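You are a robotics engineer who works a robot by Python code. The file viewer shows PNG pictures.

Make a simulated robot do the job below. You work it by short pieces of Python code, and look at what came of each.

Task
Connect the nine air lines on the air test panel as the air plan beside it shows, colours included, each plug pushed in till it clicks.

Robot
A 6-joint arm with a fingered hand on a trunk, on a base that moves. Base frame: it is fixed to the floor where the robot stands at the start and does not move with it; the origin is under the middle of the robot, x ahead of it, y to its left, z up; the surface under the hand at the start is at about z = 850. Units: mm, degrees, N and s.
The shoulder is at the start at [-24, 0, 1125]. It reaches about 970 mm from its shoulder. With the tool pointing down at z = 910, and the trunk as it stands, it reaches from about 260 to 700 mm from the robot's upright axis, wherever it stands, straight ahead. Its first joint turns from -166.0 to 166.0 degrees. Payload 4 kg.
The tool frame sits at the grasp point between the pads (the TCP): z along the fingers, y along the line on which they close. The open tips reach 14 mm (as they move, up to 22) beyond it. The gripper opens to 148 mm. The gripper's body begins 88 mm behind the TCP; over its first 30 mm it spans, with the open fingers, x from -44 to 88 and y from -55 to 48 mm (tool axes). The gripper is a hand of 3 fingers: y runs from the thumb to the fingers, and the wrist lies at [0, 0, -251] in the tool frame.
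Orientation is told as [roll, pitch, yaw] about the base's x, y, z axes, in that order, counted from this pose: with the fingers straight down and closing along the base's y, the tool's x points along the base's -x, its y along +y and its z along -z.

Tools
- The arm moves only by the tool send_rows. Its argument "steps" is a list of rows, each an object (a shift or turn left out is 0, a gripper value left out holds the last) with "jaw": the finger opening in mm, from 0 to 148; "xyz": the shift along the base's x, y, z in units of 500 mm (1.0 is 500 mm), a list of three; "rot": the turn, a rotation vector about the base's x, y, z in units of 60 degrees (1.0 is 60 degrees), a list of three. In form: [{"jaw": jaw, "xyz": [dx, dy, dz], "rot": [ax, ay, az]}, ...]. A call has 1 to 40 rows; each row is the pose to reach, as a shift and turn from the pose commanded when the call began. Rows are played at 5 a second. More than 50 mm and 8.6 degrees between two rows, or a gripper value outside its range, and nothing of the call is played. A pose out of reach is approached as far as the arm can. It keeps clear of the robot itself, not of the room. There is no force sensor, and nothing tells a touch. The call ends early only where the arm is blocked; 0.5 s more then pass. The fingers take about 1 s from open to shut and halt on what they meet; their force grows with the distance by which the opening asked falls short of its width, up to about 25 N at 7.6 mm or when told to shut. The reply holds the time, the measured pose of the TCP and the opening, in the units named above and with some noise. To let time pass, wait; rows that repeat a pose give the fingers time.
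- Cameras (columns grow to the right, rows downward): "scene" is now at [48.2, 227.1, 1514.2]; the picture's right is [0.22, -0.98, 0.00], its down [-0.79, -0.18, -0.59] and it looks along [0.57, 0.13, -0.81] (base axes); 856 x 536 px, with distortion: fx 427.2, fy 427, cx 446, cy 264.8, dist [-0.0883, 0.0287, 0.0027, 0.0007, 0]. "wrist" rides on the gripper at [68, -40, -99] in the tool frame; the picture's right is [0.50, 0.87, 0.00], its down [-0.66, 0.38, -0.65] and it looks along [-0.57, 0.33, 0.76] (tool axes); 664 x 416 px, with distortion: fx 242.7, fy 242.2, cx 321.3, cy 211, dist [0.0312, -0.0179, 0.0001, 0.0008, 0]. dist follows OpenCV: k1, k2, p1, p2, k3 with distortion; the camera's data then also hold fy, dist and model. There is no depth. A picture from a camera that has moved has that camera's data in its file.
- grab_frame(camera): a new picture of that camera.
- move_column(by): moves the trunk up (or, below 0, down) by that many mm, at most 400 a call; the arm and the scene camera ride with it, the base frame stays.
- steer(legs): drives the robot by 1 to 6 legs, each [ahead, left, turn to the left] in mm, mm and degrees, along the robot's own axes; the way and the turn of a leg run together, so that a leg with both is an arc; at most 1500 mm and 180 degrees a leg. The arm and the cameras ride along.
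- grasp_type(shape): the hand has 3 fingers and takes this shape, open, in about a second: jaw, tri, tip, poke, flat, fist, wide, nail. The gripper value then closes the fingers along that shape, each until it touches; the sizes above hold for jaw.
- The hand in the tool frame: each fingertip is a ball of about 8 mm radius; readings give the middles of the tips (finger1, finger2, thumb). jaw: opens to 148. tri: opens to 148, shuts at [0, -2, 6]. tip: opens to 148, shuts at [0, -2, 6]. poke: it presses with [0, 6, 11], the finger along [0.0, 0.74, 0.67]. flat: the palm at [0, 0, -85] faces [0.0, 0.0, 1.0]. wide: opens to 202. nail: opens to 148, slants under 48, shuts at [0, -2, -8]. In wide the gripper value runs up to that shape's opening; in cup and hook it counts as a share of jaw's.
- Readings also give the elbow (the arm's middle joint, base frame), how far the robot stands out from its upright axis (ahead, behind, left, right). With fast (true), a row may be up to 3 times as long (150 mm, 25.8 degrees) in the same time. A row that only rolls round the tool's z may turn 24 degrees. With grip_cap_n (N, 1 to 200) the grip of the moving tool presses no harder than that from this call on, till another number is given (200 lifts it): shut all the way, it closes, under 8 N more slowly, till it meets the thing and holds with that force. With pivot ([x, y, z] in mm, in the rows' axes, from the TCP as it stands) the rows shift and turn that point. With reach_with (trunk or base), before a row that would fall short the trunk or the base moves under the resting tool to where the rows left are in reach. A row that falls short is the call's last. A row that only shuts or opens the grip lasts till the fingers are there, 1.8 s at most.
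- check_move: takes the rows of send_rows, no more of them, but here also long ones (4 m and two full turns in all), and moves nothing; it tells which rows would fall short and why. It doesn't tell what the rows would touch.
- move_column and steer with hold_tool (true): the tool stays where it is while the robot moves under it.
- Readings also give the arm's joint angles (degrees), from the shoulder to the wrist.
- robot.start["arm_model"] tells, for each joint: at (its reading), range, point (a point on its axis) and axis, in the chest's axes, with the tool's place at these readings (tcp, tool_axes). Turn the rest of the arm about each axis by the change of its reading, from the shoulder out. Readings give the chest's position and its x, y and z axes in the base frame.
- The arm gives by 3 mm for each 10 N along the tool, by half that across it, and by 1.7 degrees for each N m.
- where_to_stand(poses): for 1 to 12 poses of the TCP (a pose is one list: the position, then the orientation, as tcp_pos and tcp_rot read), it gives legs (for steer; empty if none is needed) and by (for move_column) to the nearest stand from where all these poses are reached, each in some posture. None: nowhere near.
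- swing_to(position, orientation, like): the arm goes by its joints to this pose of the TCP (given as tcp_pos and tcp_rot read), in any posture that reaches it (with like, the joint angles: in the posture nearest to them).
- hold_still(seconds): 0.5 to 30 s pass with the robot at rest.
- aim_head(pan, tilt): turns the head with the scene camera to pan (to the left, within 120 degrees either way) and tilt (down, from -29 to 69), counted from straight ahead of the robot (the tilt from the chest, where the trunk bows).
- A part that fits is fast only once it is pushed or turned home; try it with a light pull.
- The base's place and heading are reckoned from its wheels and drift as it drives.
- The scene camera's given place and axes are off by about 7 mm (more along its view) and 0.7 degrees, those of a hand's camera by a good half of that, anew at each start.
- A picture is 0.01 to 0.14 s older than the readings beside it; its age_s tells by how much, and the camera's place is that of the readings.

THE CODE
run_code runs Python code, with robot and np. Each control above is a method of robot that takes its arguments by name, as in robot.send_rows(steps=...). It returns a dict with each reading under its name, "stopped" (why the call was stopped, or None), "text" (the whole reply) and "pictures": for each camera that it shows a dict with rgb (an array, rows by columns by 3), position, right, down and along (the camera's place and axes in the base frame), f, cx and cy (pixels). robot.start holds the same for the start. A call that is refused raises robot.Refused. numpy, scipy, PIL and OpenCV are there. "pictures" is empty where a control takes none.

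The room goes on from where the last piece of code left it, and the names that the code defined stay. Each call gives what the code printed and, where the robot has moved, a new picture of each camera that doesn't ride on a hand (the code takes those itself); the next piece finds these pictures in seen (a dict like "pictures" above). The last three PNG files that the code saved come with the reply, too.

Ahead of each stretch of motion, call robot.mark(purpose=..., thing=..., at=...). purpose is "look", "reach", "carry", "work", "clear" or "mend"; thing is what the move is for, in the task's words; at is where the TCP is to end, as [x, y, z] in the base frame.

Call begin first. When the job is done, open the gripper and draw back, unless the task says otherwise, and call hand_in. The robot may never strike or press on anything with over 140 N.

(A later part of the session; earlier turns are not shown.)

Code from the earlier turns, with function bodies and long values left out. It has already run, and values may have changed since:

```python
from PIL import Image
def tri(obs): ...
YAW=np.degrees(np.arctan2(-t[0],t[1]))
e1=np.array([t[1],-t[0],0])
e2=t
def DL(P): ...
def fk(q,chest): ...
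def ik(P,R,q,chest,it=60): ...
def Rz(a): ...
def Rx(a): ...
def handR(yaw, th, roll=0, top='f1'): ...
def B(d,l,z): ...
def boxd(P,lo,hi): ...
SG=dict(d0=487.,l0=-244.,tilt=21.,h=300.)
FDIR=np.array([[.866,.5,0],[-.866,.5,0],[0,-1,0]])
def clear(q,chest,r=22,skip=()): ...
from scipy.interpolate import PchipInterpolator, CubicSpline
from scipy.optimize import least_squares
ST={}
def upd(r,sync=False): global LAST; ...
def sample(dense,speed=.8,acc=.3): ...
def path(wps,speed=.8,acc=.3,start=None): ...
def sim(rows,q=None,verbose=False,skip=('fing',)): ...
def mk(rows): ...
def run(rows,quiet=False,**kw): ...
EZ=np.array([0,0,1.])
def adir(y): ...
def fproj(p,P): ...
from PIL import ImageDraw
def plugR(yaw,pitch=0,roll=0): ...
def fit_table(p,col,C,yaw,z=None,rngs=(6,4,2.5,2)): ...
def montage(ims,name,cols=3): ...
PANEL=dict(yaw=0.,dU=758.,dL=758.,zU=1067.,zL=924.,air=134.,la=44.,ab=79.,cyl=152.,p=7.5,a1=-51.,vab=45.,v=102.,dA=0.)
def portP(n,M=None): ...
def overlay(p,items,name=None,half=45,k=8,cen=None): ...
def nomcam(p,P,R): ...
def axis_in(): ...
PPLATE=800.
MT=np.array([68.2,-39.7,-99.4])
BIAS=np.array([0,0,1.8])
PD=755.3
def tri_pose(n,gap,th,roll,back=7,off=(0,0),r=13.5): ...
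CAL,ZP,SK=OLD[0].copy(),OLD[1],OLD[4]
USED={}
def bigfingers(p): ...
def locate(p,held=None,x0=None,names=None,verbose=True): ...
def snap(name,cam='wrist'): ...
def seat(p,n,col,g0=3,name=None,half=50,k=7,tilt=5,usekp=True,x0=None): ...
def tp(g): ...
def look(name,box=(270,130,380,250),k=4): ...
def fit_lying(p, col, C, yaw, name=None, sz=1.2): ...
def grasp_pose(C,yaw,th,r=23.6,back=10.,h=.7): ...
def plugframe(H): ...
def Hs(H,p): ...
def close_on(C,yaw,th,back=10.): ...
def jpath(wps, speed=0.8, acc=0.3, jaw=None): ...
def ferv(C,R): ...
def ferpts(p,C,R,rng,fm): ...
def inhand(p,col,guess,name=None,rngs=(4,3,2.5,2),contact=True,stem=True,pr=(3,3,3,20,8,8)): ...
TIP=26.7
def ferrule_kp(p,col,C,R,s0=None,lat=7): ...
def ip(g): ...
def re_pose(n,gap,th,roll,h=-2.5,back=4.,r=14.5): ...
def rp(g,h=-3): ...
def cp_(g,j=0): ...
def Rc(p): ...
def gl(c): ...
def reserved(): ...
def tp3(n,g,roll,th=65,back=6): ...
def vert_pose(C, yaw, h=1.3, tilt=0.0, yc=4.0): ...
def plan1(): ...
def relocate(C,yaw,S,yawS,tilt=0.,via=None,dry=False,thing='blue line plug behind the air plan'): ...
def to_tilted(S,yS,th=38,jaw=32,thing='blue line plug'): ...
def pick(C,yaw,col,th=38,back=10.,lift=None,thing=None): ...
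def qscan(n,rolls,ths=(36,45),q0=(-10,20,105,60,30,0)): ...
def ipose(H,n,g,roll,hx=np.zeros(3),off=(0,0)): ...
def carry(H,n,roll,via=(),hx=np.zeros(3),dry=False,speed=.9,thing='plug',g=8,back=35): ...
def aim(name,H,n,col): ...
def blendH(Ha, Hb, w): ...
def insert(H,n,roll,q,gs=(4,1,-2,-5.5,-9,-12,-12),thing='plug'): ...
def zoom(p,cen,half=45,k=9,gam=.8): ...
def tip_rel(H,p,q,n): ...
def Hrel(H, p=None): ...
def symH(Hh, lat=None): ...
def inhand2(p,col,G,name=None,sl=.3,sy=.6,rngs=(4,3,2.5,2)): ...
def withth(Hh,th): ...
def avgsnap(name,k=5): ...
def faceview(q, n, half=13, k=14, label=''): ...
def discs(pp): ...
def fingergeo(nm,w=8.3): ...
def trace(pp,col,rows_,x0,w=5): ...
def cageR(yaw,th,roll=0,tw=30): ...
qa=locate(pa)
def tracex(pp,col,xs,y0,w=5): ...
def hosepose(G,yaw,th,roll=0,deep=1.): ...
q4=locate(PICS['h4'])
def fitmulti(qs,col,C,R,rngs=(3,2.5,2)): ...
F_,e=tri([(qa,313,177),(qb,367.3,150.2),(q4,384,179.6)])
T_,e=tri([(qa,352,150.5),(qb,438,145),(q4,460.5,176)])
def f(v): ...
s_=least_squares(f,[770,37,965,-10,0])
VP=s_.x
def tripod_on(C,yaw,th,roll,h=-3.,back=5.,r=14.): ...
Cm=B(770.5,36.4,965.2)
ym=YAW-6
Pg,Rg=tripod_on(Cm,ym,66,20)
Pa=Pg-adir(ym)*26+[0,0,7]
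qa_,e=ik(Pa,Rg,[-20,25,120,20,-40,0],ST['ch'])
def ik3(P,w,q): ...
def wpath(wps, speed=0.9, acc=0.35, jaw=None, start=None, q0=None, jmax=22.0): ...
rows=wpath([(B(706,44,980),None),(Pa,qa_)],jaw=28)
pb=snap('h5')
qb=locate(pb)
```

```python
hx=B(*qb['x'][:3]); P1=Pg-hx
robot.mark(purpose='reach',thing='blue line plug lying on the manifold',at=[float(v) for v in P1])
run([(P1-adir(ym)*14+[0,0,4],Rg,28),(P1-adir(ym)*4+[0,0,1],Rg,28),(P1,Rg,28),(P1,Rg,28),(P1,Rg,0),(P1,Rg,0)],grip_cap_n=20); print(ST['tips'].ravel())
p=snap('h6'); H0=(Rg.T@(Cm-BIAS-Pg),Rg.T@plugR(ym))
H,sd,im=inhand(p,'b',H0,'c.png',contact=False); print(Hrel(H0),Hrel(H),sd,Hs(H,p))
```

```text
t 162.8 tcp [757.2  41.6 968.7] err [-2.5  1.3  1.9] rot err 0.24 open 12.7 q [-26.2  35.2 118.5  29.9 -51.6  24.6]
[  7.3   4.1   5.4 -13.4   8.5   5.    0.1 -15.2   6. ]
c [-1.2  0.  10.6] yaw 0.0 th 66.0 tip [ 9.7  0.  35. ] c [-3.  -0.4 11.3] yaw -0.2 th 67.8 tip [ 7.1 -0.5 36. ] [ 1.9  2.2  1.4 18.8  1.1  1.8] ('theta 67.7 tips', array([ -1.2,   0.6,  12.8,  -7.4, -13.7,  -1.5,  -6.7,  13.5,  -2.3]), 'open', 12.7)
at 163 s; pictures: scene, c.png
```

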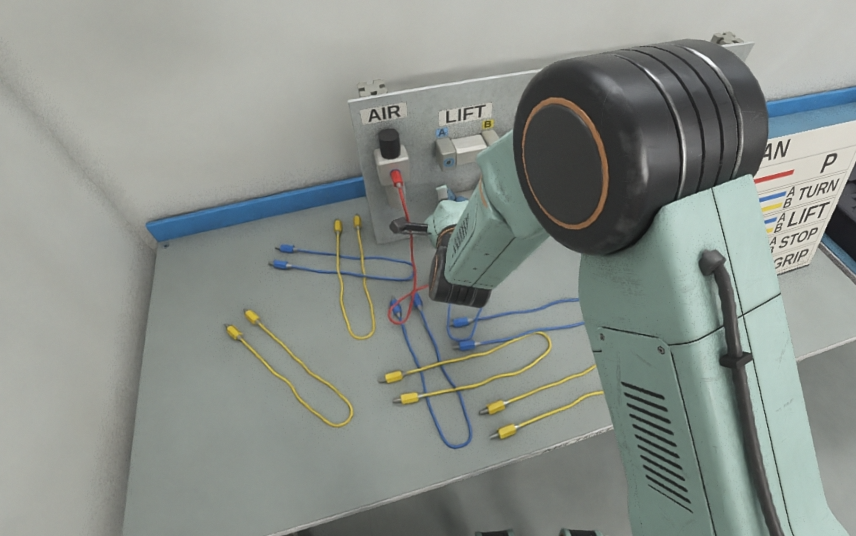

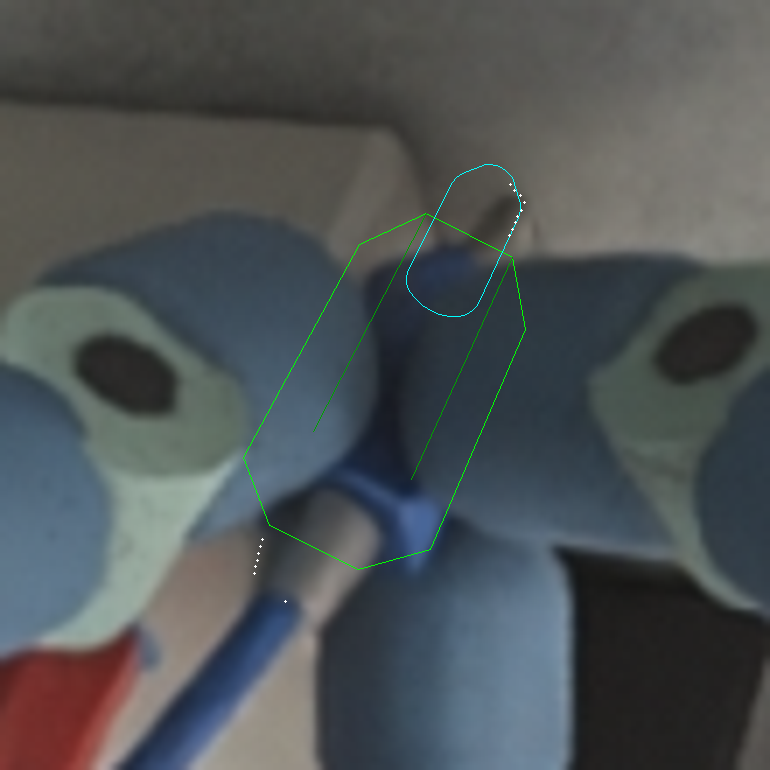

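```python
n='LA'; ro=-15
Hg=withth(H0,56); Hg=(H0[0]+[0,0,0],Hg[1])
P2,R2=ipose(Hg,n,16,ro); q2_,e=ik(P2,R2,[-15,16,125,-30,-35,80],ST['ch']); print(q2_,e)
P_=ST['cP']; qn=ik(ST['cP'],ST['cR'],ST['q'],ST['ch'])[0]
rows=wpath([(P_+B(-8,0,6),qn),(P_+B(-48,0,16),qn),(P2+B(-8,0,-40),None),(P2,q2_)],speed=.8,acc=.25,jaw=0)
sim(rows,verbose=True,skip=())
```

```text
[-14.8  11.3 125.9 -22.9 -22.7  91.2] 0.012255583954872522
0 [749.5  40.4 973.6] [-26.4  33.9 120.3  30.1 -51.7  24.7] 0.0 2 (7, 'manif', 'fing-18')
1 [725.1  40.4 978.6] [-26.8  30.9 124.8  30.1 -51.7  24.7] 0.0 5 (30, 'manif', 'fing-18')
2 [704.9  40.8 994. ] [-25.9  26.3 129.2  26.4 -49.7  29.3] 0.0 5 (53, 'manif', 'fing-18')
3 [ 700.7   41.7 1006.1] [-23.6  23.  130.7  19.2 -45.8  38.4] 0.0 9 (56, 'cyl', 'fing-18')
4 [ 698.2   42.6 1017.9] [-21.2  20.1 131.2  11.2 -41.4  48.4] 0.0 10 (57, 'cyl', 'fing-18')
5 [ 696.9   43.1 1031.8] [-18.8  17.2 131.    2.1 -36.4  59.9] 0.0 12 (57, 'cyl', 'fing-18')
6 [ 698.    43.1 1049.6] [-16.5  14.2 129.6  -8.5 -30.6  73.1] 0.0 13 (56, 'cyl', 'fing-18')
7 [ 701.4   43.1 1064.5] [-15.2  12.2 127.6 -17.4 -25.7  84.3] 0.0 11 (52, 'cyl', 'fing-18')
8 [ 704.9   43.1 1073.5] [-14.8  11.3 125.9 -22.9 -22.7  91.2] 0.0 7 (48, 'cyl', 'fing-18')
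rows 9 end q [-14.8  11.3 125.9 -22.9 -22.7  91.2] max dq 13 max err 0.0 clear (7, 'manif', 'fing-18', 0)
at 163 s; pictures: none, as the robot has not moved
```

```python
rows=[(P_+B(-2,0,3),ST['cR'],0)]+rows
robot.mark(purpose='carry',thing='blue line plug to LIFT A',at=[float(v) for v in P2])
run(rows+[rows[-1]],grip_cap_n=20); print(ST['tips'].ravel())
p=snap('h7'); q=locate(p,held=Hg)
def grid(pp,c,half=50,k=8,gam=.7,step=10):
    im,(x0,y0)=zoom(pp,c,half=half,k=k,gam=gam); d=ImageDraw.Draw(im)
    for g in range(0,2*half,step): d.line([(g*k+k/2,0),(g*k+k/2,8)],fill=(255,255,0)); d.text((g*k,10),str(x0+g),fill=(255,255,0)); d.line([(0,g*k+k/2),(8,g*k+k/2)],fill=(255,255,0)); d.text((10,g*k),str(y0+g),fill=(255,255,0))
    return im
grid(p,(325,180),half=55).save('c.png')
H,sd,im=inhand(p,'b',Hg,'d.png',contact=False); print(Hrel(H),sd,Hs(H,p))
```

```text
t 165.6 tcp [ 704.9   44.4 1074.8] err [-0.   1.3  1.3] rot err 0.25 open 12.4 q [-14.8  11.  125.9 -23.6 -22.5  92.1]
[  3.8   2.4   3.3 -11.9   7.8   5.9   0.2 -12.    3.2]
hand off [ 1.6  0.5  0.8  0.  -0.6 -0. ] sd [0.2 0.1 0.2] {'AIR': 9, 'LA': 48, 'GA': 14, '1B': 22, '2A': 33} score 94
c [4.  4.  5.1] yaw 17.2 th 37.0 tip [24.4 11.9 20.4] [ 1.3  2.5  3.4  6.6 12.5  9.1] ('theta 35.1 tips', array([ -1.9,  -4.1,   0.8, -12.4, -11.8,  -9.8,  -6.7,   9.6,  -2.4]), 'open', 12.4)
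at 166 s; pictures: scene, c.png, d.png
```

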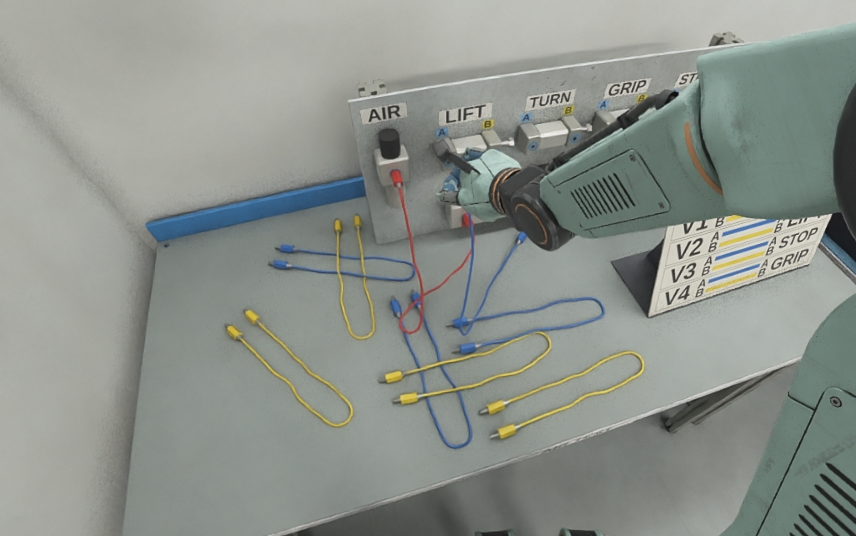

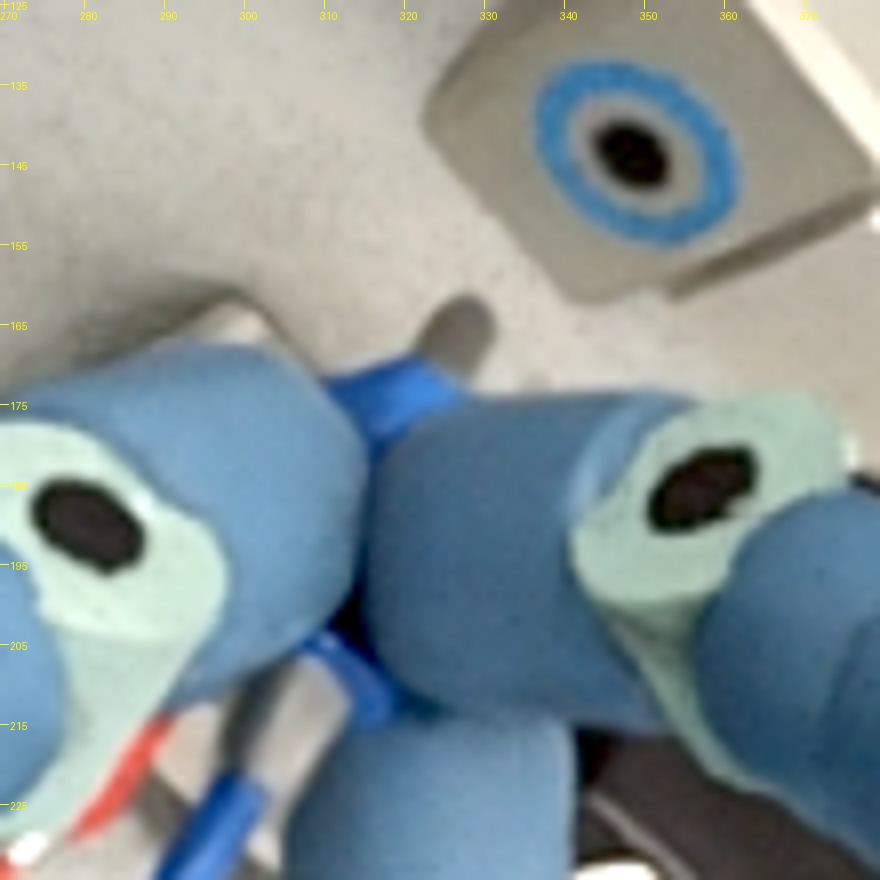

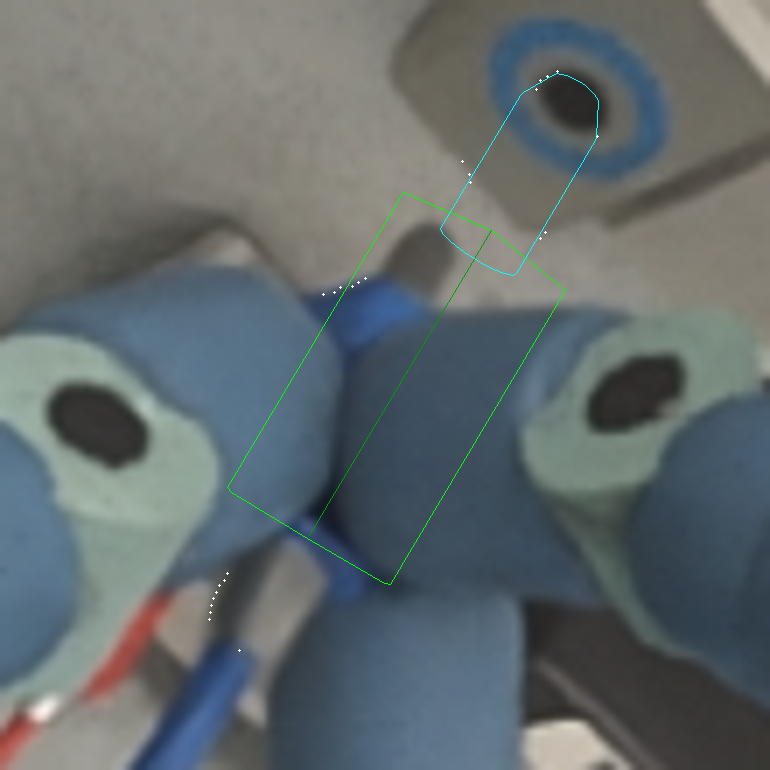

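```python
def kpfit(p,kf,kt,G,dist=12.,sdist=1.):
    q=nomcam(p,np.zeros(3),np.eye(3)); T=p['tips']; F0=plugframe(G)
    def pose(v):
        a=F0@np.array([1,v[3],v[4]]); a/=np.linalg.norm(a); c=G[0]+v[:3]; return c,plugframe((c,np.c_[a,a,a]))
    def f(v):
        c,R=pose(v); rl=(T-c)@R
        return np.r_[(fproj(q,c+R[:,0]*SK)[0]-kf)/.4,(fproj(q,c+R[:,0]*TIP)[0]-kt)/.5,(np.hypot(rl[:,1],rl[:,2])-dist)/sdist]
    s_=least_squares(f,np.zeros(5)); print('res',s_.fun.round(1)); return pose(s_.x)
Hk=kpfit(p,(299.7,222.7),(328,164.3),Hg); print(Hrel(Hk),Hs(Hk,p))
ims=[]
for r0 in (0,20,40):
    Hh,sd,im=inhand(p,'b',(Hk[0],Hk[1]@Rx(r0)),None,contact=False,rngs=(2.5,2,2),pr=(2,2,2,15,4,4)); print(Hrel(Hh),sd,Hs(Hh,p)[1]); ims.append(im.crop((120,150,580,720)))
montage(ims,'c.png')
```

```text
res [-0.1 -0.  -0.1 -0.  -0.5 -0.7 -0. ]
c [-4.8 -1.5 11.2] yaw -1.4 th 69.4 tip [ 4.6 -2.2 36.2] ('theta 69.4 tips', array([ -4.2,   2. ,  11.3,  -5.3, -11.3,   1.1,  -8.2,  11.9,   1. ]), 'open', 12.4)
c [-5.4 -3.4 13.8] yaw 0.0 th 69.1 tip [ 4.2 -3.4 38.7] [1.4 1.1 1.2 6.6 1.  0.9] [ -6.3   3.2  13.   -7.7  -9.3   1.8 -10.1  13.9   3.4]
c [-5.5 -3.5 14. ] yaw 0.1 th 68.9 tip [ 4.1 -3.5 39. ] [1.4 1.4 0.7 5.2 0.7 1.1] [ -6.4   3.3  13.2  -7.9  -9.2   2.  -10.2  14.    3.7]
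c [-5.7 -3.7 14.4] yaw 0.2 th 68.8 tip [ 4.  -3.6 39.2] [1.5 1.6 0.3 4.9 0.5 1.3] [ -6.6   3.4  13.5  -8.2  -9.    2.3 -10.4  14.2   4. ]
at 166 s; pictures: c.png
```

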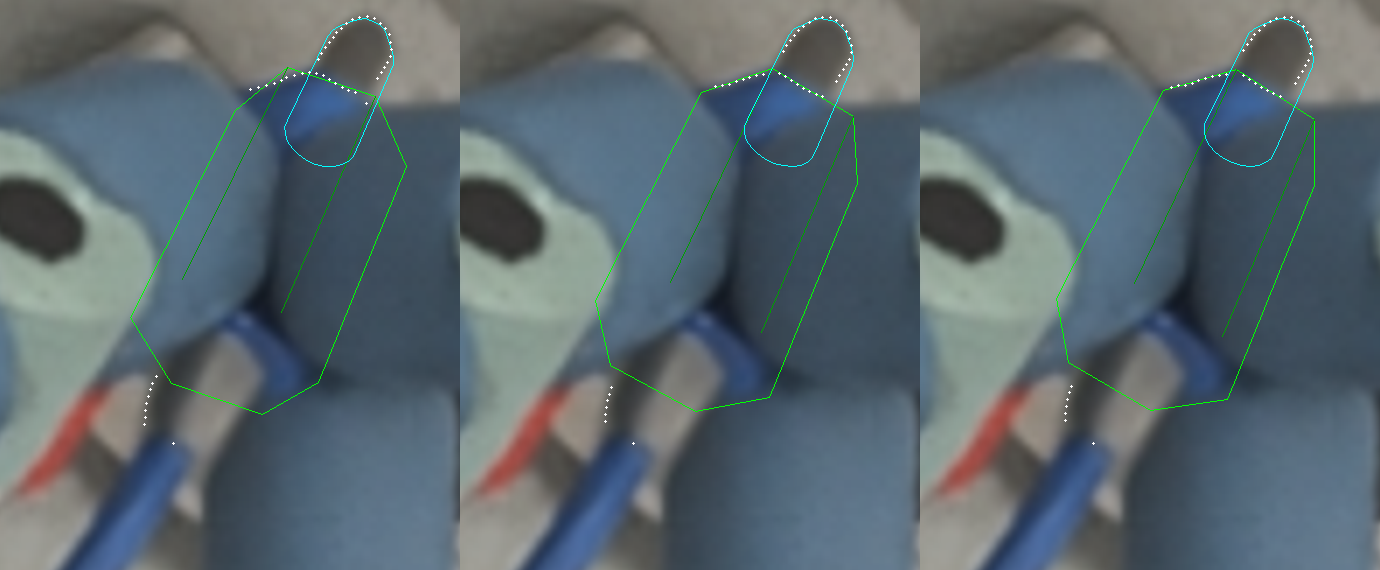

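```python
def slide(Hh,dd):
    v=Hh[0]-MT; k=1+dd/np.linalg.norm(v); return MT+v*k,Hh[1]
def center_between(Hh,T):
    ds=np.linspace(-8,8,161); e=[]
    for dd in ds:
        h=slide(Hh,dd); rl=(T-h[0])@h[1]; r_=np.hypot(rl[:,1],rl[:,2]); e.append(abs(r_[1]-r_[2]))
    return ds[np.argmin(e)]
Hh=inhand(p,'b',(Hk[0],Hk[1]@Rx(30)),None,contact=False,rngs=(2.5,2,2),pr=(2,2,2,15,4,4))[0]
dd=center_between(Hh,p['tips']); print(dd)
Hc=slide(Hh,dd*.8)
# keep the seen tip on its ray
tipv=Hh[0]+Hh[1][:,0]*TIP-MT; tipn=Hc[0]+Hc[1][:,0]*TIP; tip=MT+tipv*((tipn-MT)@tipv)/(tipv@tipv); H=(Hc[0]+tip-tipn,Hc[1]); print(Hrel(H),Hs(H,p))
q=locate(p,held=H); hx=B(*q['x'][:3]); dR=q['dR']
P1,R1=ipose(H,n,7,ro,hx); R1=dR.T@R1
rows=[(a_,b_,0) for a_,b_,_ in path([(P1,R1,0)],speed=.7,acc=.35)]+[(ipose(H,n,g,ro,hx)[0],R1,0) for g in (3,0,-2.5,-4.5,-4.5)]
sim(rows); robot.mark(purpose='work',thing='blue line plug into LIFT A',at=[float(v) for v in rows[-1][0]]); run(rows); print(ST['tips'].ravel())
p=snap('h8'); q8=locate(p,held=H); print(tip_rel(H,p,q8,n))
montage([grid(p,(325,180),half=45),faceview(q8,n,k=27).resize((720,720))],'c.png')
```

```text
-5.1
c [-4.7 -1.9 10.8] yaw 0.2 th 68.8 tip [ 4.9 -1.8 35.7] ('theta 68.8 tips', array([ -3.6,   1.6,  11.3,  -5.2, -10.8,   0.1,  -7.4,  12.4,   1.8]), 'open', 12.4)
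hand off [ 1.6  0.5  0.8  0.  -0.6 -0. ] sd [0.2 0.1 0.2] {'AIR': 9, 'LA': 48, 'GA': 14, '1B': 22, '2A': 33} score 94
rows 9 end q [-16.6  16.6 128.5  -6.8 -41.4  77.8] max dq 7 max err 0.0 clear (89, 'cyl', 'hand-112', 7)
t 167.9 tcp [ 722.2   44.9 1076.4] err [-1.4  1.   1.8] rot err 0.1 open 12.6 q [-16.8  16.2 128.7  -6.5 -41.   77.7]
[  3.8   2.4   3.3 -11.8   8.7   4.8   0.2 -12.    3.2]
hand off [ 1.1 -0.2  1.2  0.   0.1  0.3] sd [0.3 0.1 0.2] {'AIR': 19, 'LA': 26, '2A': 18} score 56
(array([ 4. , -0.5,  0. ]), array([-0.3, -0.7, 44.2]))
at 168 s; pictures: scene, c.png
```

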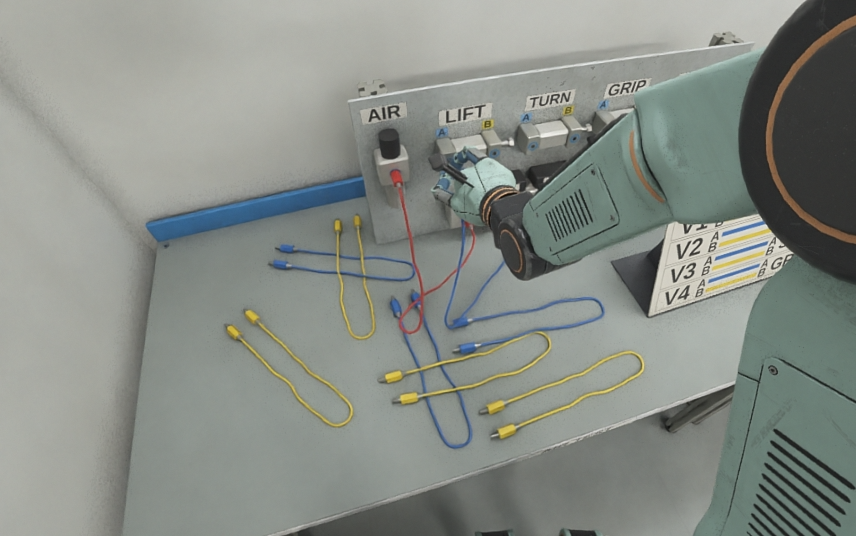

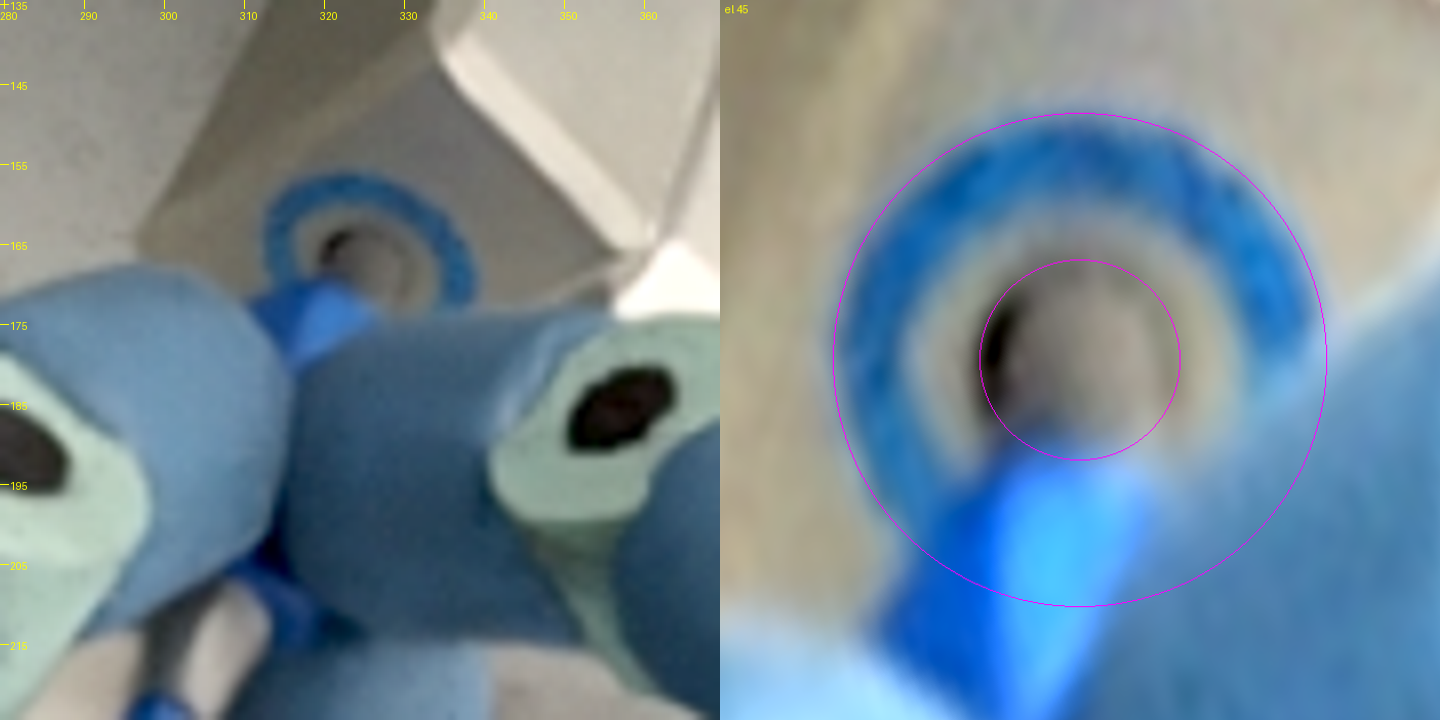

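```python
rows=[(ipose(H,n,g,ro,hx)[0],R1,0) for g in (-8,-11,-14,-17,-19.5,-19.5)]
robot.mark(purpose='work',thing='blue line plug into LIFT A',at=[float(v) for v in rows[-1][0]]); run(rows,grip_cap_n=200); print(ST['tips'].ravel())
p=snap('h9'); USED['LA']=2; q9=locate(p,held=H,x0=q8['x']+[-4,0,1,0,0,0]); USED.pop('LA'); print(tip_rel(H,p,q9,n))
montage([grid(p,(325,185),half=45),faceview(q9,n,k=27).resize((720,720))],'c.png')
```

```text
t 169.5 tcp [ 732.9   43.3 1077.5] err [-5.8 -0.3  2.9] rot err 0.1 open 13.7 q [-16.7  17.2 126.4  -6.7 -39.8  77.9]
[  3.1   2.3   2.9 -11.6   7.    4.   -0.6 -11.6   2. ]
hand off [-3.9 -0.6  2.1  0.1 -0.1  0.1] sd [0.2 0.2 0.2] {'AIR': 20, 'LB': 25, '2A': 12} score 48
(array([14. , -1.2,  1.1]), array([-0.5, -0.4, 44.2]))
at 170 s; pictures: scene, c.png
```

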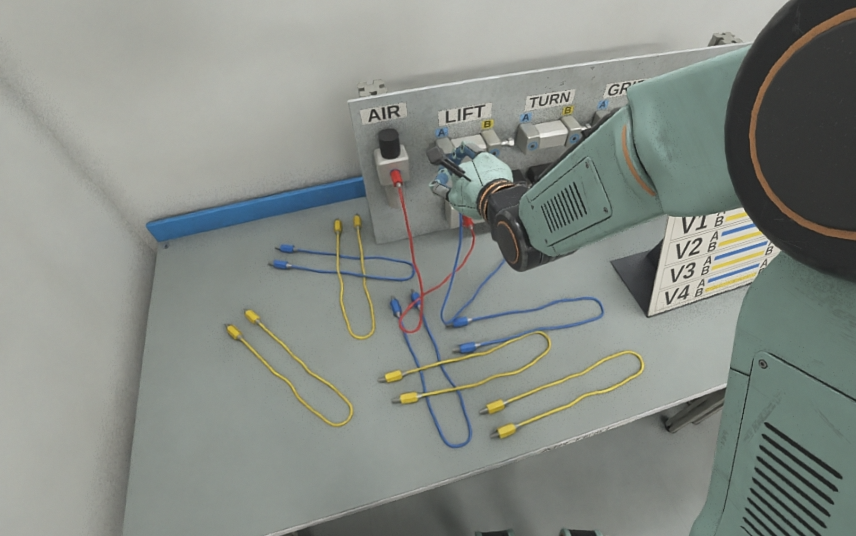

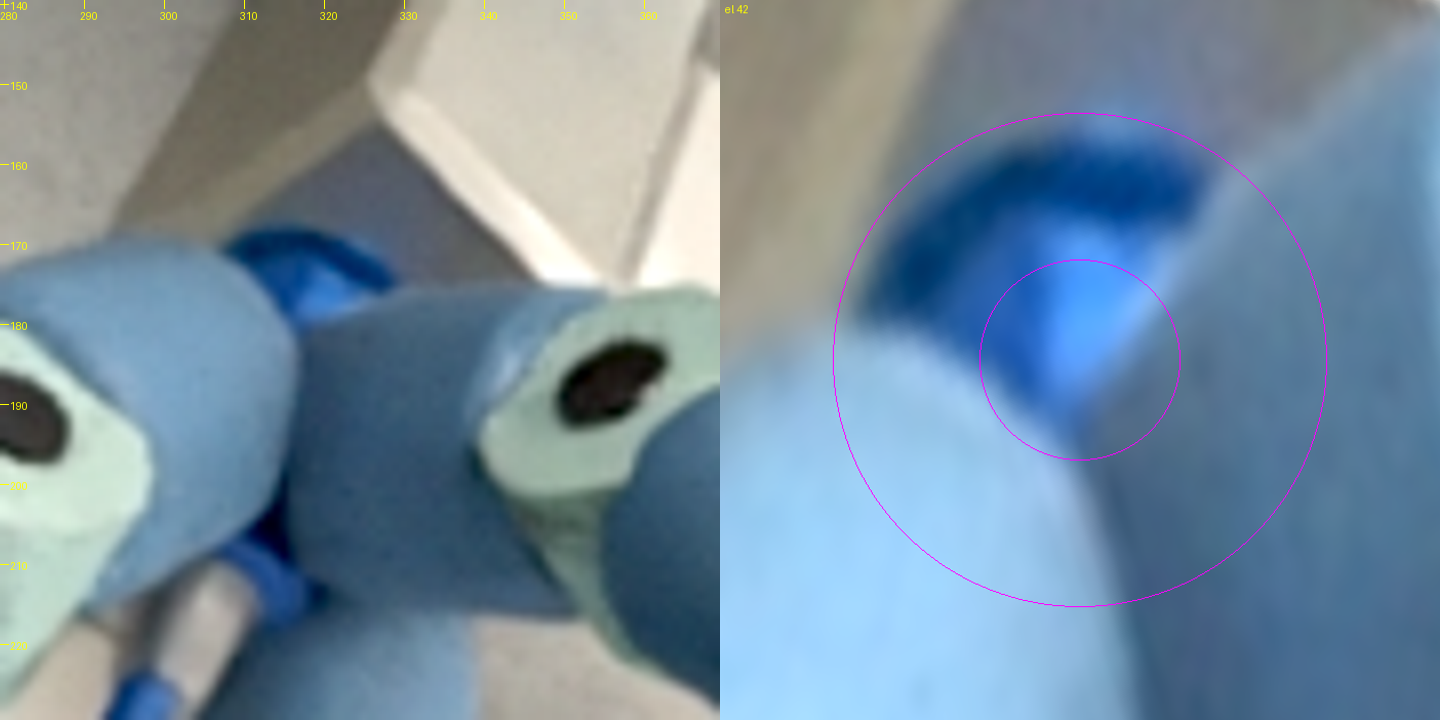

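```python
rows=[(ipose(H,n,g,ro,hx)[0],R1,0) for g in (-14.5,-10.5,-10.5)]
robot.mark(purpose='work',thing='light pull on blue line plug at LIFT A',at=[float(v) for v in rows[-1][0]]); run(rows); print(ST['tips'].ravel())
p=snap('h10'); USED['LA']=2; q10=locate(p,held=H,x0=q8['x']+[2,0,0,0,0,0]); USED.pop('LA'); print(tip_rel(H,p,q10,n))
montage([grid(p,(325,185),half=45),faceview(q10,n,k=27).resize((720,720))],'c.png')
```

```text
t 170.6 tcp [ 731.1   44.6 1076.6] err [1.5 0.8 2. ] rot err 0.18 open 13.4 q [-16.8  17.  127.2  -6.4 -40.6  77.7]
[  3.1   2.3   2.9 -11.6   7.    4.    1.  -11.5   3.9]
hand off [ 4.   0.1  1.2  0.2 -0.6 -0.1] sd [0.2 0.3 0.2] {'AIR': 19, 'LB': 21, '2A': 21} score 52
(array([13. , -0.6,  0.6]), array([-0.7,  0.1, 44.1]))
at 171 s; pictures: scene, c.png
```

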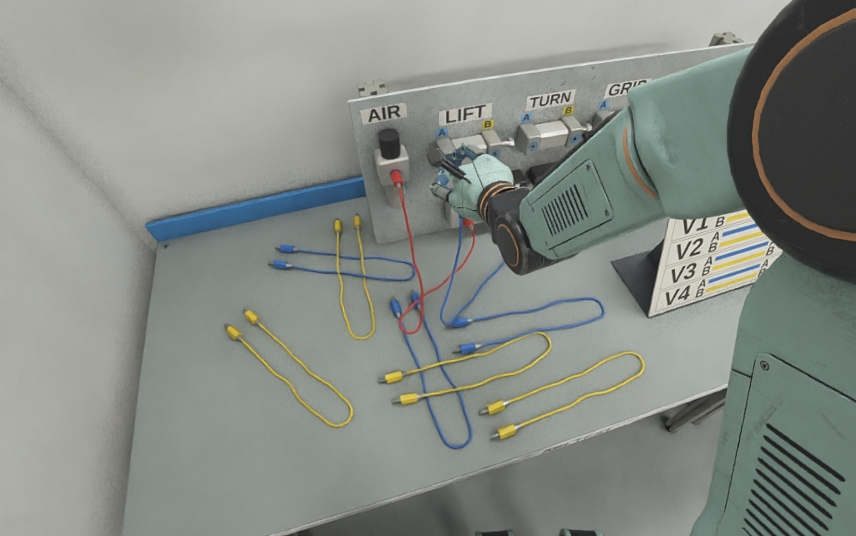

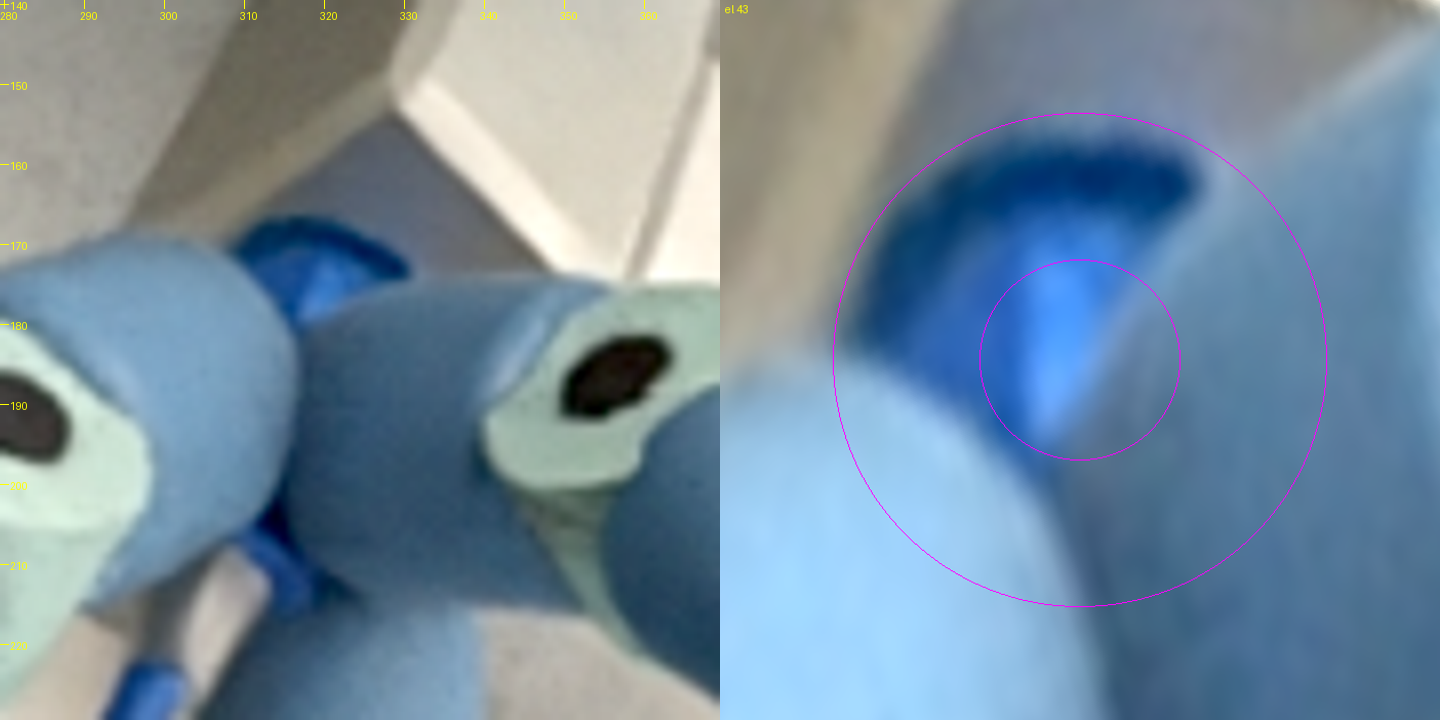

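```python
USED['LA']=1.
SHAPE=['jaw']
def fingerpts(r,shape):
    if shape=='nail': return [(r,-8,8),(r+11,-12.5,8.3),(r+21.5,-17,8.3),(r+29,-31,9),(min(r+39,62),-45,11.5),(52,-66,11),(40,-86,12)]
    return [(r,6,8),(r+8,-3,8.3),(r+17,-12,8.3),(r+23,-28,9),(min(r+30,58),-43,11.5),(46,-66,11),(40,-86,12)]
def spheres(q,chest,r=22):
    p,R,pts,_=fk(q,chest); S=[];nm=[]
    for z,rad in ((-112,46),(-145,36),(-175,31),(-210,42),(-251,56)): S.append(np.r_[p+R@[0,0,z],rad]);nm.append('hand%d'%z)
    S.append(np.r_[p+R@[73,-42,-106],18]);nm.append('cam'); S.append(np.r_[p+R@[52,-30,-128],14]);nm.append('cam2')
    for k,f in enumerate(FDIR):
        for i,(rr,z,rad) in enumerate(fingerpts(r,SHAPE[0])): S.append(np.r_[p+R@(f*rr+[0,0,z]),rad]);nm.append('fing%d%s'%(i,'abt'[k]))
    for t in np.linspace(0.15,1,7): S.append(np.r_[pts[4]*(1-t)+pts[3]*t,50+15*t]);nm.append('fore')
    for t in np.linspace(0,1,7): S.append(np.r_[pts[2]*(1-t)+pts[1]*t,80]);nm.append('upper')
    return np.array(S),nm
def envd(Pw):
    P=np.c_[Pw@e1,Pw@e2,Pw[:,2]]; out={}; sk=(P[:,1]-9.4)*np.tan(np.radians(PANEL['yaw'])); Pp=P+np.c_[sk,0*sk,0*sk]
    out['table']=boxd(P,[337,-700,820],[930,625,852.5])
    out['panel']=boxd(Pp,[PPLATE,-535,850],[PPLATE+15,186,1182])
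    out['manif']=np.minimum(boxd(Pp,[PD,-425,901],[PPLATE,39,957.5]),boxd(Pp,[PD+10,-410,950],[PPLATE,-30,984]))
    out['cyl']=boxd(Pp,[PD,-520,1048.6],[PPLATE,57,1088.6])
    out['reg']=boxd(Pp,[PD,110,990],[PPLATE,160,1135])
    t=np.radians(SG['tilt']); rel=P-[SG['d0'],0,850]
    Q=np.c_[rel[:,0]*np.cos(t)-rel[:,2]*np.sin(t),P[:,1],rel[:,0]*np.sin(t)+rel[:,2]*np.cos(t)]
    out['sign']=np.minimum(boxd(Q,[0,-700,0],[8,SG['l0'],SG['h']]),boxd(P,[SG['d0'],-700,850],[620,SG['l0'],856]))
    out['strut']=boxd(P,[540,-480,850],[620,-330,1000])
    if USED: out['plugs']=np.min([boxd(P,DL(portP(m))+[-34,-7,-7],DL(portP(m))+[0,7,7]) for m in USED],0)
    return out
SEEDS=[(0,25,105,0,40,0),(0,25,105,60,30,-60),(0,25,105,-60,30,90),(0,25,105,0,-30,50),(0,25,105,60,-30,0),(0,25,105,-60,-30,100),(0,25,105,120,30,-80),(0,25,105,-120,30,150)]
def allik(P,R,ch=None):
    out=[]
    for s_ in SEEDS:
        s_=np.array(s_,float); s_[0]=-np.degrees(np.arctan2(P[1]-ST['ch'][0][1],P[0]-ST['ch'][0][0]-30))
        q,e=ik(P,R,s_,ch or ST['ch'])
        if e<.5 and not any(np.abs(q-o).max()<5 for o in out): out.append(q)
    return sorted(out,key=lambda q:abs(q[3]))
def nail_pose(C,yaw,th,back=9.,r=17.,h=.4,top='f1',roll=0):
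    R=handR(yaw,th,roll,top); f=FDIR[{'f1':0,'f2':1,'th':2}[top]]
    return np.array(C)-adir(yaw)*back+[0,0,h]-R@(-r/2*f+[0,0,-8.3])-BIAS,R
SHAPE[0]='nail'; C2=B(732.8,-100.9,ZP)
for top in ('f1','th'):
  for dy in (0,-10,10):
    for th in (36,42):
        P_,R_=nail_pose(C2,YAW-50+dy,th,top=top); qs=allik(P_,R_)
        print(top,dy,th,qs[0].round(),[c for c in clear(qs[0],ST['ch'],r=22) if c[1]!='table'][:3])
SHAPE[0]='jaw'
```

```text
f1 0 36 [-15.  44.  97. 101. -28.  -1.] [(-23, 'manif', 'cam'), (9, 'panel', 'cam'), (17, 'plugs', 'hand-112')]
f1 0 42 [-17.  44.  99.  87. -33.  14.] [(-14, 'manif', 'cam'), (14, 'plugs', 'hand-112'), (17, 'panel', 'cam')]
f1 -10 36 [-17.  46.  92. 111. -35.  -2.] [(-30, 'manif', 'cam'), (-2, 'panel', 'cam'), (7, 'plugs', 'hand-251')]
f1 -10 42 [-18.  47.  94. 100. -39.   9.] [(-21, 'manif', 'cam'), (2, 'plugs', 'hand-112'), (4, 'panel', 'cam')]
f1 10 36 [-13.  42. 101.  88. -22.   2.] [(-13, 'manif', 'cam'), (21, 'panel', 'cam'), (27, 'plugs', 'cam')]
f1 10 42 [-14.  43. 104.  70. -27.  20.] [(-10, 'manif', 'cam'), (20, 'plugs', 'cam'), (30, 'panel', 'cam')]
th 0 36 [-15.  44.  97. -79.  28. -61.] [(-7, 'manif', 'fing4t'), (17, 'plugs', 'hand-112'), (38, 'panel', 'fing4t')]
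th 0 42 [-17.  44.  99.  87. -33. 134.] [(-2, 'manif', 'fing2t'), (14, 'plugs', 'hand-112'), (42, 'panel', 'fing2t')]
th -10 36 [-17.  46.  92. -69.  35. -62.] [(-3, 'manif', 'fing4t'), (7, 'plugs', 'hand-251'), (34, 'panel', 'fing4b')]
th -10 42 [-18.  47.  94. -80.  39. -51.] [(1, 'manif', 'fing4t'), (2, 'plugs', 'hand-112'), (34, 'panel', 'fing4b')]
th 10 36 [-13.  42. 101.  88. -22. 122.] [(-10, 'manif', 'fing4t'), (27, 'plugs', 'fing6b'), (35, 'panel', 'fing4t')]
th 10 42 [-14.  43. 104.  70. -27. 140.] [(-5, 'manif', 'fing2t'), (26, 'plugs', 'hand-112'), (39, 'panel', 'fing2t')]
at 171 s; pictures: none, as the robot has not moved
```

```python
ax=axis_in(); Pr=ipose(H,n,-13.2,ro,hx)[0]
y2=YAW-53; SHAPE[0]='nail'
Pg,Rg=nail_pose(C2,y2,42,top='th'); qg=ik(Pg,Rg,[-17,44,99,90,-33,130],ST['ch'])[0]; print(qg); SHAPE[0]='jaw'
qn=ik(ST['cP'],ST['cR'],ST['q'],ST['ch'])[0]
r0=[(Pr,R1,34)]
rows=r0+wpath([(Pr-ax*32+[0,0,16],qn),(B(655,-25,1040),None),(B(655,-85,950),qg+[0,0,0,-18,0,-6])],jaw=34,start=r0[0],speed=.95)
sim(rows,verbose=True,skip=())
```

```text
[-17.2  45.   97.8  91.2 -34.3 132. ]
0 [ 732.4   43.7 1074.6] [-16.6  17.6 126.6  -6.9 -40.5  77.9] 0.0 1 (2, 'cyl', 'fing0a')
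1 [ 718.1   44.  1083.6] [-16.7  15.  129.2  -6.9 -40.6  77.9] 0.0 3 (3, 'plugs', 'fing0b')
2 [ 691.    41.3 1088.9] [-16.8  11.2 133.7  -5.4 -40.6  78.8] 0.0 5 (25, 'plugs', 'fing0t')
3 [ 679.3   31.2 1082.4] [-17.3  10.3 135.5  -0.  -40.2  82. ] 0.0 5 (31, 'plugs', 'fing0t')
4 [ 671.9   21.2 1075.8] [-17.8  10.1 136.5   5.3 -39.7  85.2] 0.0 5 (36, 'plugs', 'fing0t')
5 [ 666.1   11.2 1069. ] [-18.3  10.1 137.   10.7 -39.3  88.4] 0.0 5 (39, 'plugs', 'fing0t')
6 [ 661.6    1.4 1061.9] [-18.7  10.4 137.1  16.1 -38.9  91.7] 0.0 5 (43, 'plugs', 'fing0t')
7 [ 658.1   -8.2 1054.7] [-19.   10.8 136.9  21.4 -38.5  94.9] 0.0 5 (48, 'plugs', 'fing0t')
8 [ 655.8  -17.5 1047. ] [-19.4  11.5 136.4  26.7 -38.   98.1] 0.0 5 (52, 'plugs', 'fing1t')
9 [ 655.   -26.2 1038.8] [-19.6  12.6 135.4  32.  -37.6 101.3] 0.0 5 (54, 'plugs', 'fing2t')
10 [ 655.   -34.5 1029.7] [-19.8  13.8 134.2  37.3 -37.2 104.4] 0.0 5 (58, 'plugs', 'fing2t')
11 [ 655.   -42.5 1019.9] [-20.   15.2 132.8  42.5 -36.8 107.5] 0.0 5 (61, 'plugs', 'fing4t')
12 [ 655.   -50.3 1009.5] [-20.   16.7 131.3  47.6 -36.4 110.7] 0.0 5 (65, 'plugs', 'fing4t')
13 [655.  -57.7 998.6] [-19.9  18.2 129.7  52.7 -36.  113.7] 0.0 5 (71, 'cyl', 'fing2t')
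14 [655.  -64.8 987.3] [-19.8  19.9 128.   57.8 -35.5 116.8] 0.0 5 (72, 'cyl', 'fing2t')
15 [655.  -71.6 975.6] [-19.6  21.6 126.1  62.8 -35.1 119.8] 0.0 5 (74, 'cyl', 'fing4t')
16 [655.  -78.1 963.6] [-19.2  23.4 124.2  67.7 -34.8 122.8] 0.0 5 (72, 'manif', 'fing0t')
17 [655.  -82.8 954.6] [-18.9  24.7 122.7  71.4 -34.5 124.9] 0.0 4 (71, 'manif', 'fing0t')
18 [655. -85. 950.] [-18.8  25.4 121.9  73.2 -34.3 126. ] 0.0 2 (71, 'manif', 'fing0t')
rows 19 end q [-18.8  25.4 121.9  73.2 -34.3 126. ] max dq 5 max err 0.0 clear (2, 'cyl', 'fing0a', 0)
at 171 s; pictures: none, as the robot has not moved
```

```python
robot.mark(purpose='clear',thing='blue line plug at LIFT A',at=[float(v) for v in rows[2][0]])
run(rows[:3],quiet=True) if False else None
robot.mark(purpose='reach',thing='other plug of the blue LIFT A line',at=[float(v) for v in Pg])
run(rows)
r=robot.grasp_type(shape='nail'); upd(r); SHAPE[0]='nail'; ST['jaw']=148; print(r['text'][:300])
p=snap('k1'); Image.fromarray(p['rgb']).resize((1328,832),Image.BICUBIC).save('w.png')
q=locate(p)
o=fit_table(q,'b',C2,YAW-50,rngs=(9,6,4,2.5)); print(o and (DL(o[0]),o[1]-YAW,o[3],len(o[2])))
```

```text
t 174.9 tcp [653.8 -83.7 951.6] err [-1.2  1.3  1.6] rot err 0.14 open 35.8 q [-18.9  25.  122.5  73.  -34.5 126.1]
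t: 175.8
tcp_pos: [650.2, 108.5, 951.7]
tcp_rot: [-44.6, 12.7, 75.8]
opening: 141.4
shape: nail
fingertips: [[69.6, 40.1, 6.8], [-70.0, 40.6, 7.6], [0.6, -81.0, 6.7]]
joint angles: [-18.9, 24.9, 0.0, 122.5, 72.9, -34.5, 126.0]
elbow: [320.1, 121.5, 1422.4]
trunk travel left (down, up): [-275.0, 42.0
hand off [-0.1 -1.6  1.2 -0.3 -0.1  0.1] sd [0.2 0.4 0.5] {'1A': 48, '1B': 48, '2A': 48, '2B': 48} score 188
(array([ 726.3, -103.9,  859.9]), np.float64(-47.02802745173014), 0.4587015807786175, 61)
at 176 s; pictures: scene, w.png
```

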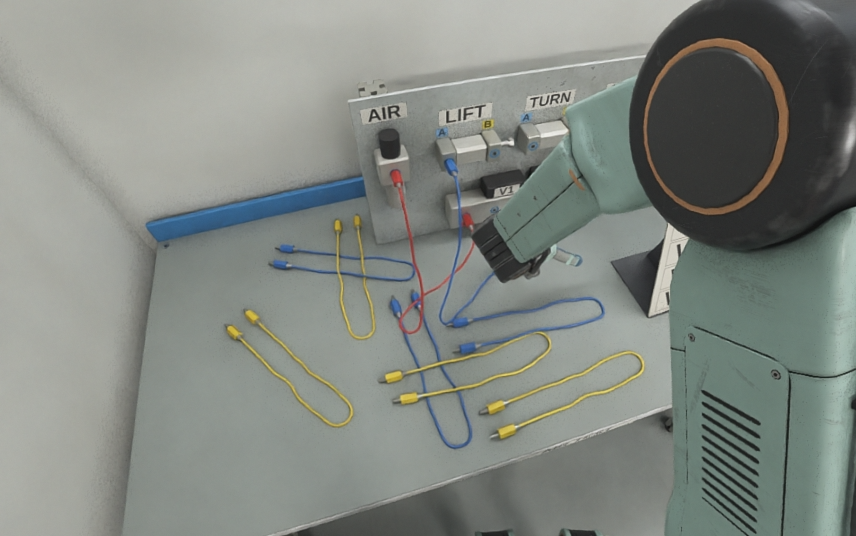

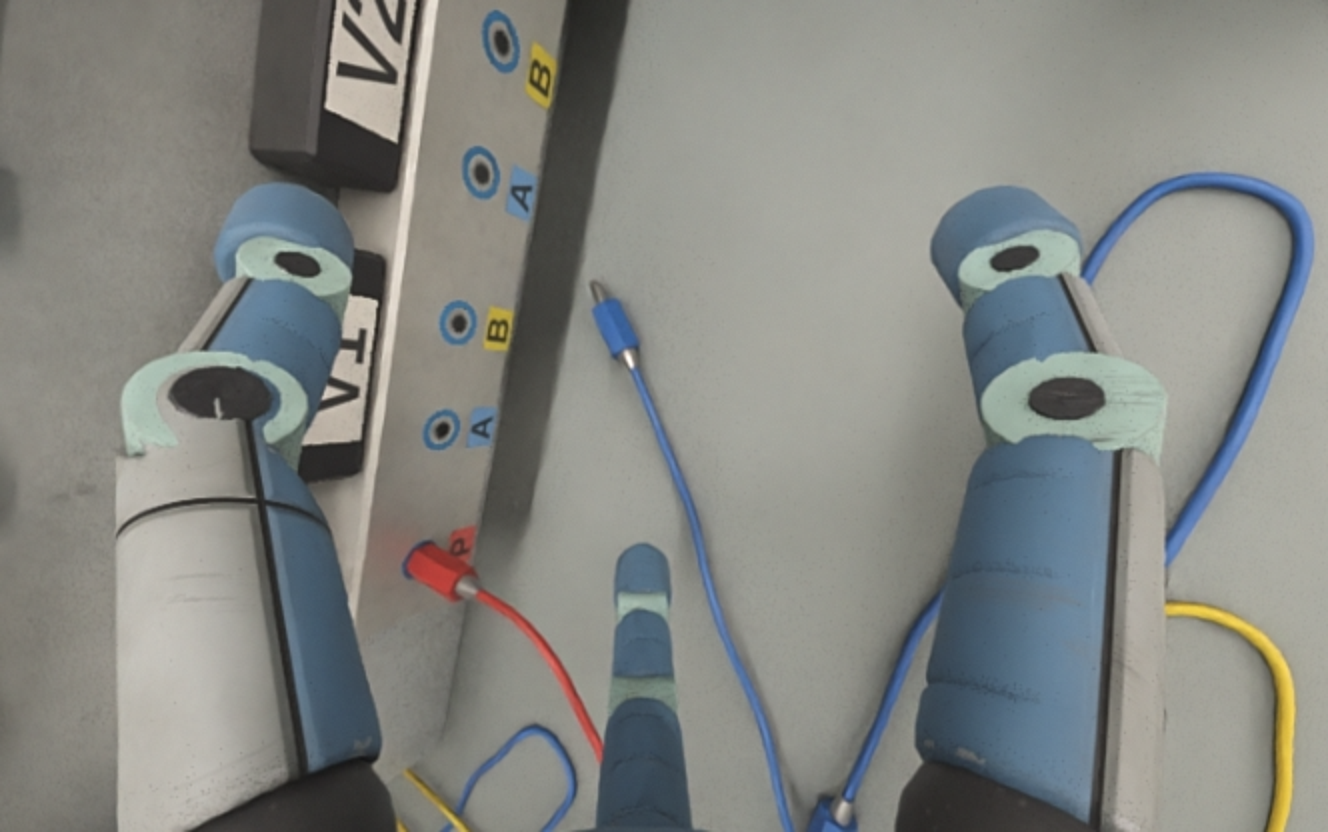

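```python
C2,y2=o[0],o[1]; hx=B(*q['x'][:3])
Pg,Rg=nail_pose(C2,y2-2,41,top='th'); Pa=Pg-adir(y2)*5+[0,0,14]
rows=[(a_,b_,29) for a_,b_,_ in path([(Pa+B(-22,6,22),Rg,29),(Pa,Rg,29)],speed=.6,acc=.25)]
sim(rows+[(Pg,Rg,29)],skip=('fing0','fing1','fing2')); print(len(rows))
robot.mark(purpose='reach',thing='other plug of the blue LIFT A line',at=[float(v) for v in Pg])
run(rows+[rows[-1]]); print(ST['tips'].ravel())
p=snap('k2'); q=locate(p); o=fit_lying(p,'b',C2,y2,'c.png',sz=.5)
o2=fit_table(q,'b',C2,y2); print(DL(o2[0]),o2[1]-YAW,o2[3])
Image.fromarray(p['rgb']).resize((1328,832),Image.BICUBIC).save('w.png')
```

```text
rows 8 end q [-15.8  43.2 101.3  85.4 -30.9 133.9] max dq 4 max err 0.0 clear (3, 'manif', 'fing4t', 7)
7
t 177.9 tcp [ 724.1 -101.   874.1] err [-0.7  1.5  2.3] rot err 0.15 open 41.1 q [-16.3  40.9 102.7  87.5 -31.4 132. ]
[ 19.7  10.8  -7.8 -19.8  12.5  -9.1  -0.4 -27.   -8. ]
hand off [-0.4 -2.4  0.8 -0.1 -0.4 -0.1] sd [0.4 0.1 0.2] {'1A': 48, '1B': 46, '2A': 48} score 136
plug [ 726.8 -101.5  859.7] yaw -48.5 edges 95 40 True rms 0.37
[ 726.9 -103.8  859.9] -47.86669464866692 0.3796807139654644
at 178 s; pictures: scene, c.png, w.png
```

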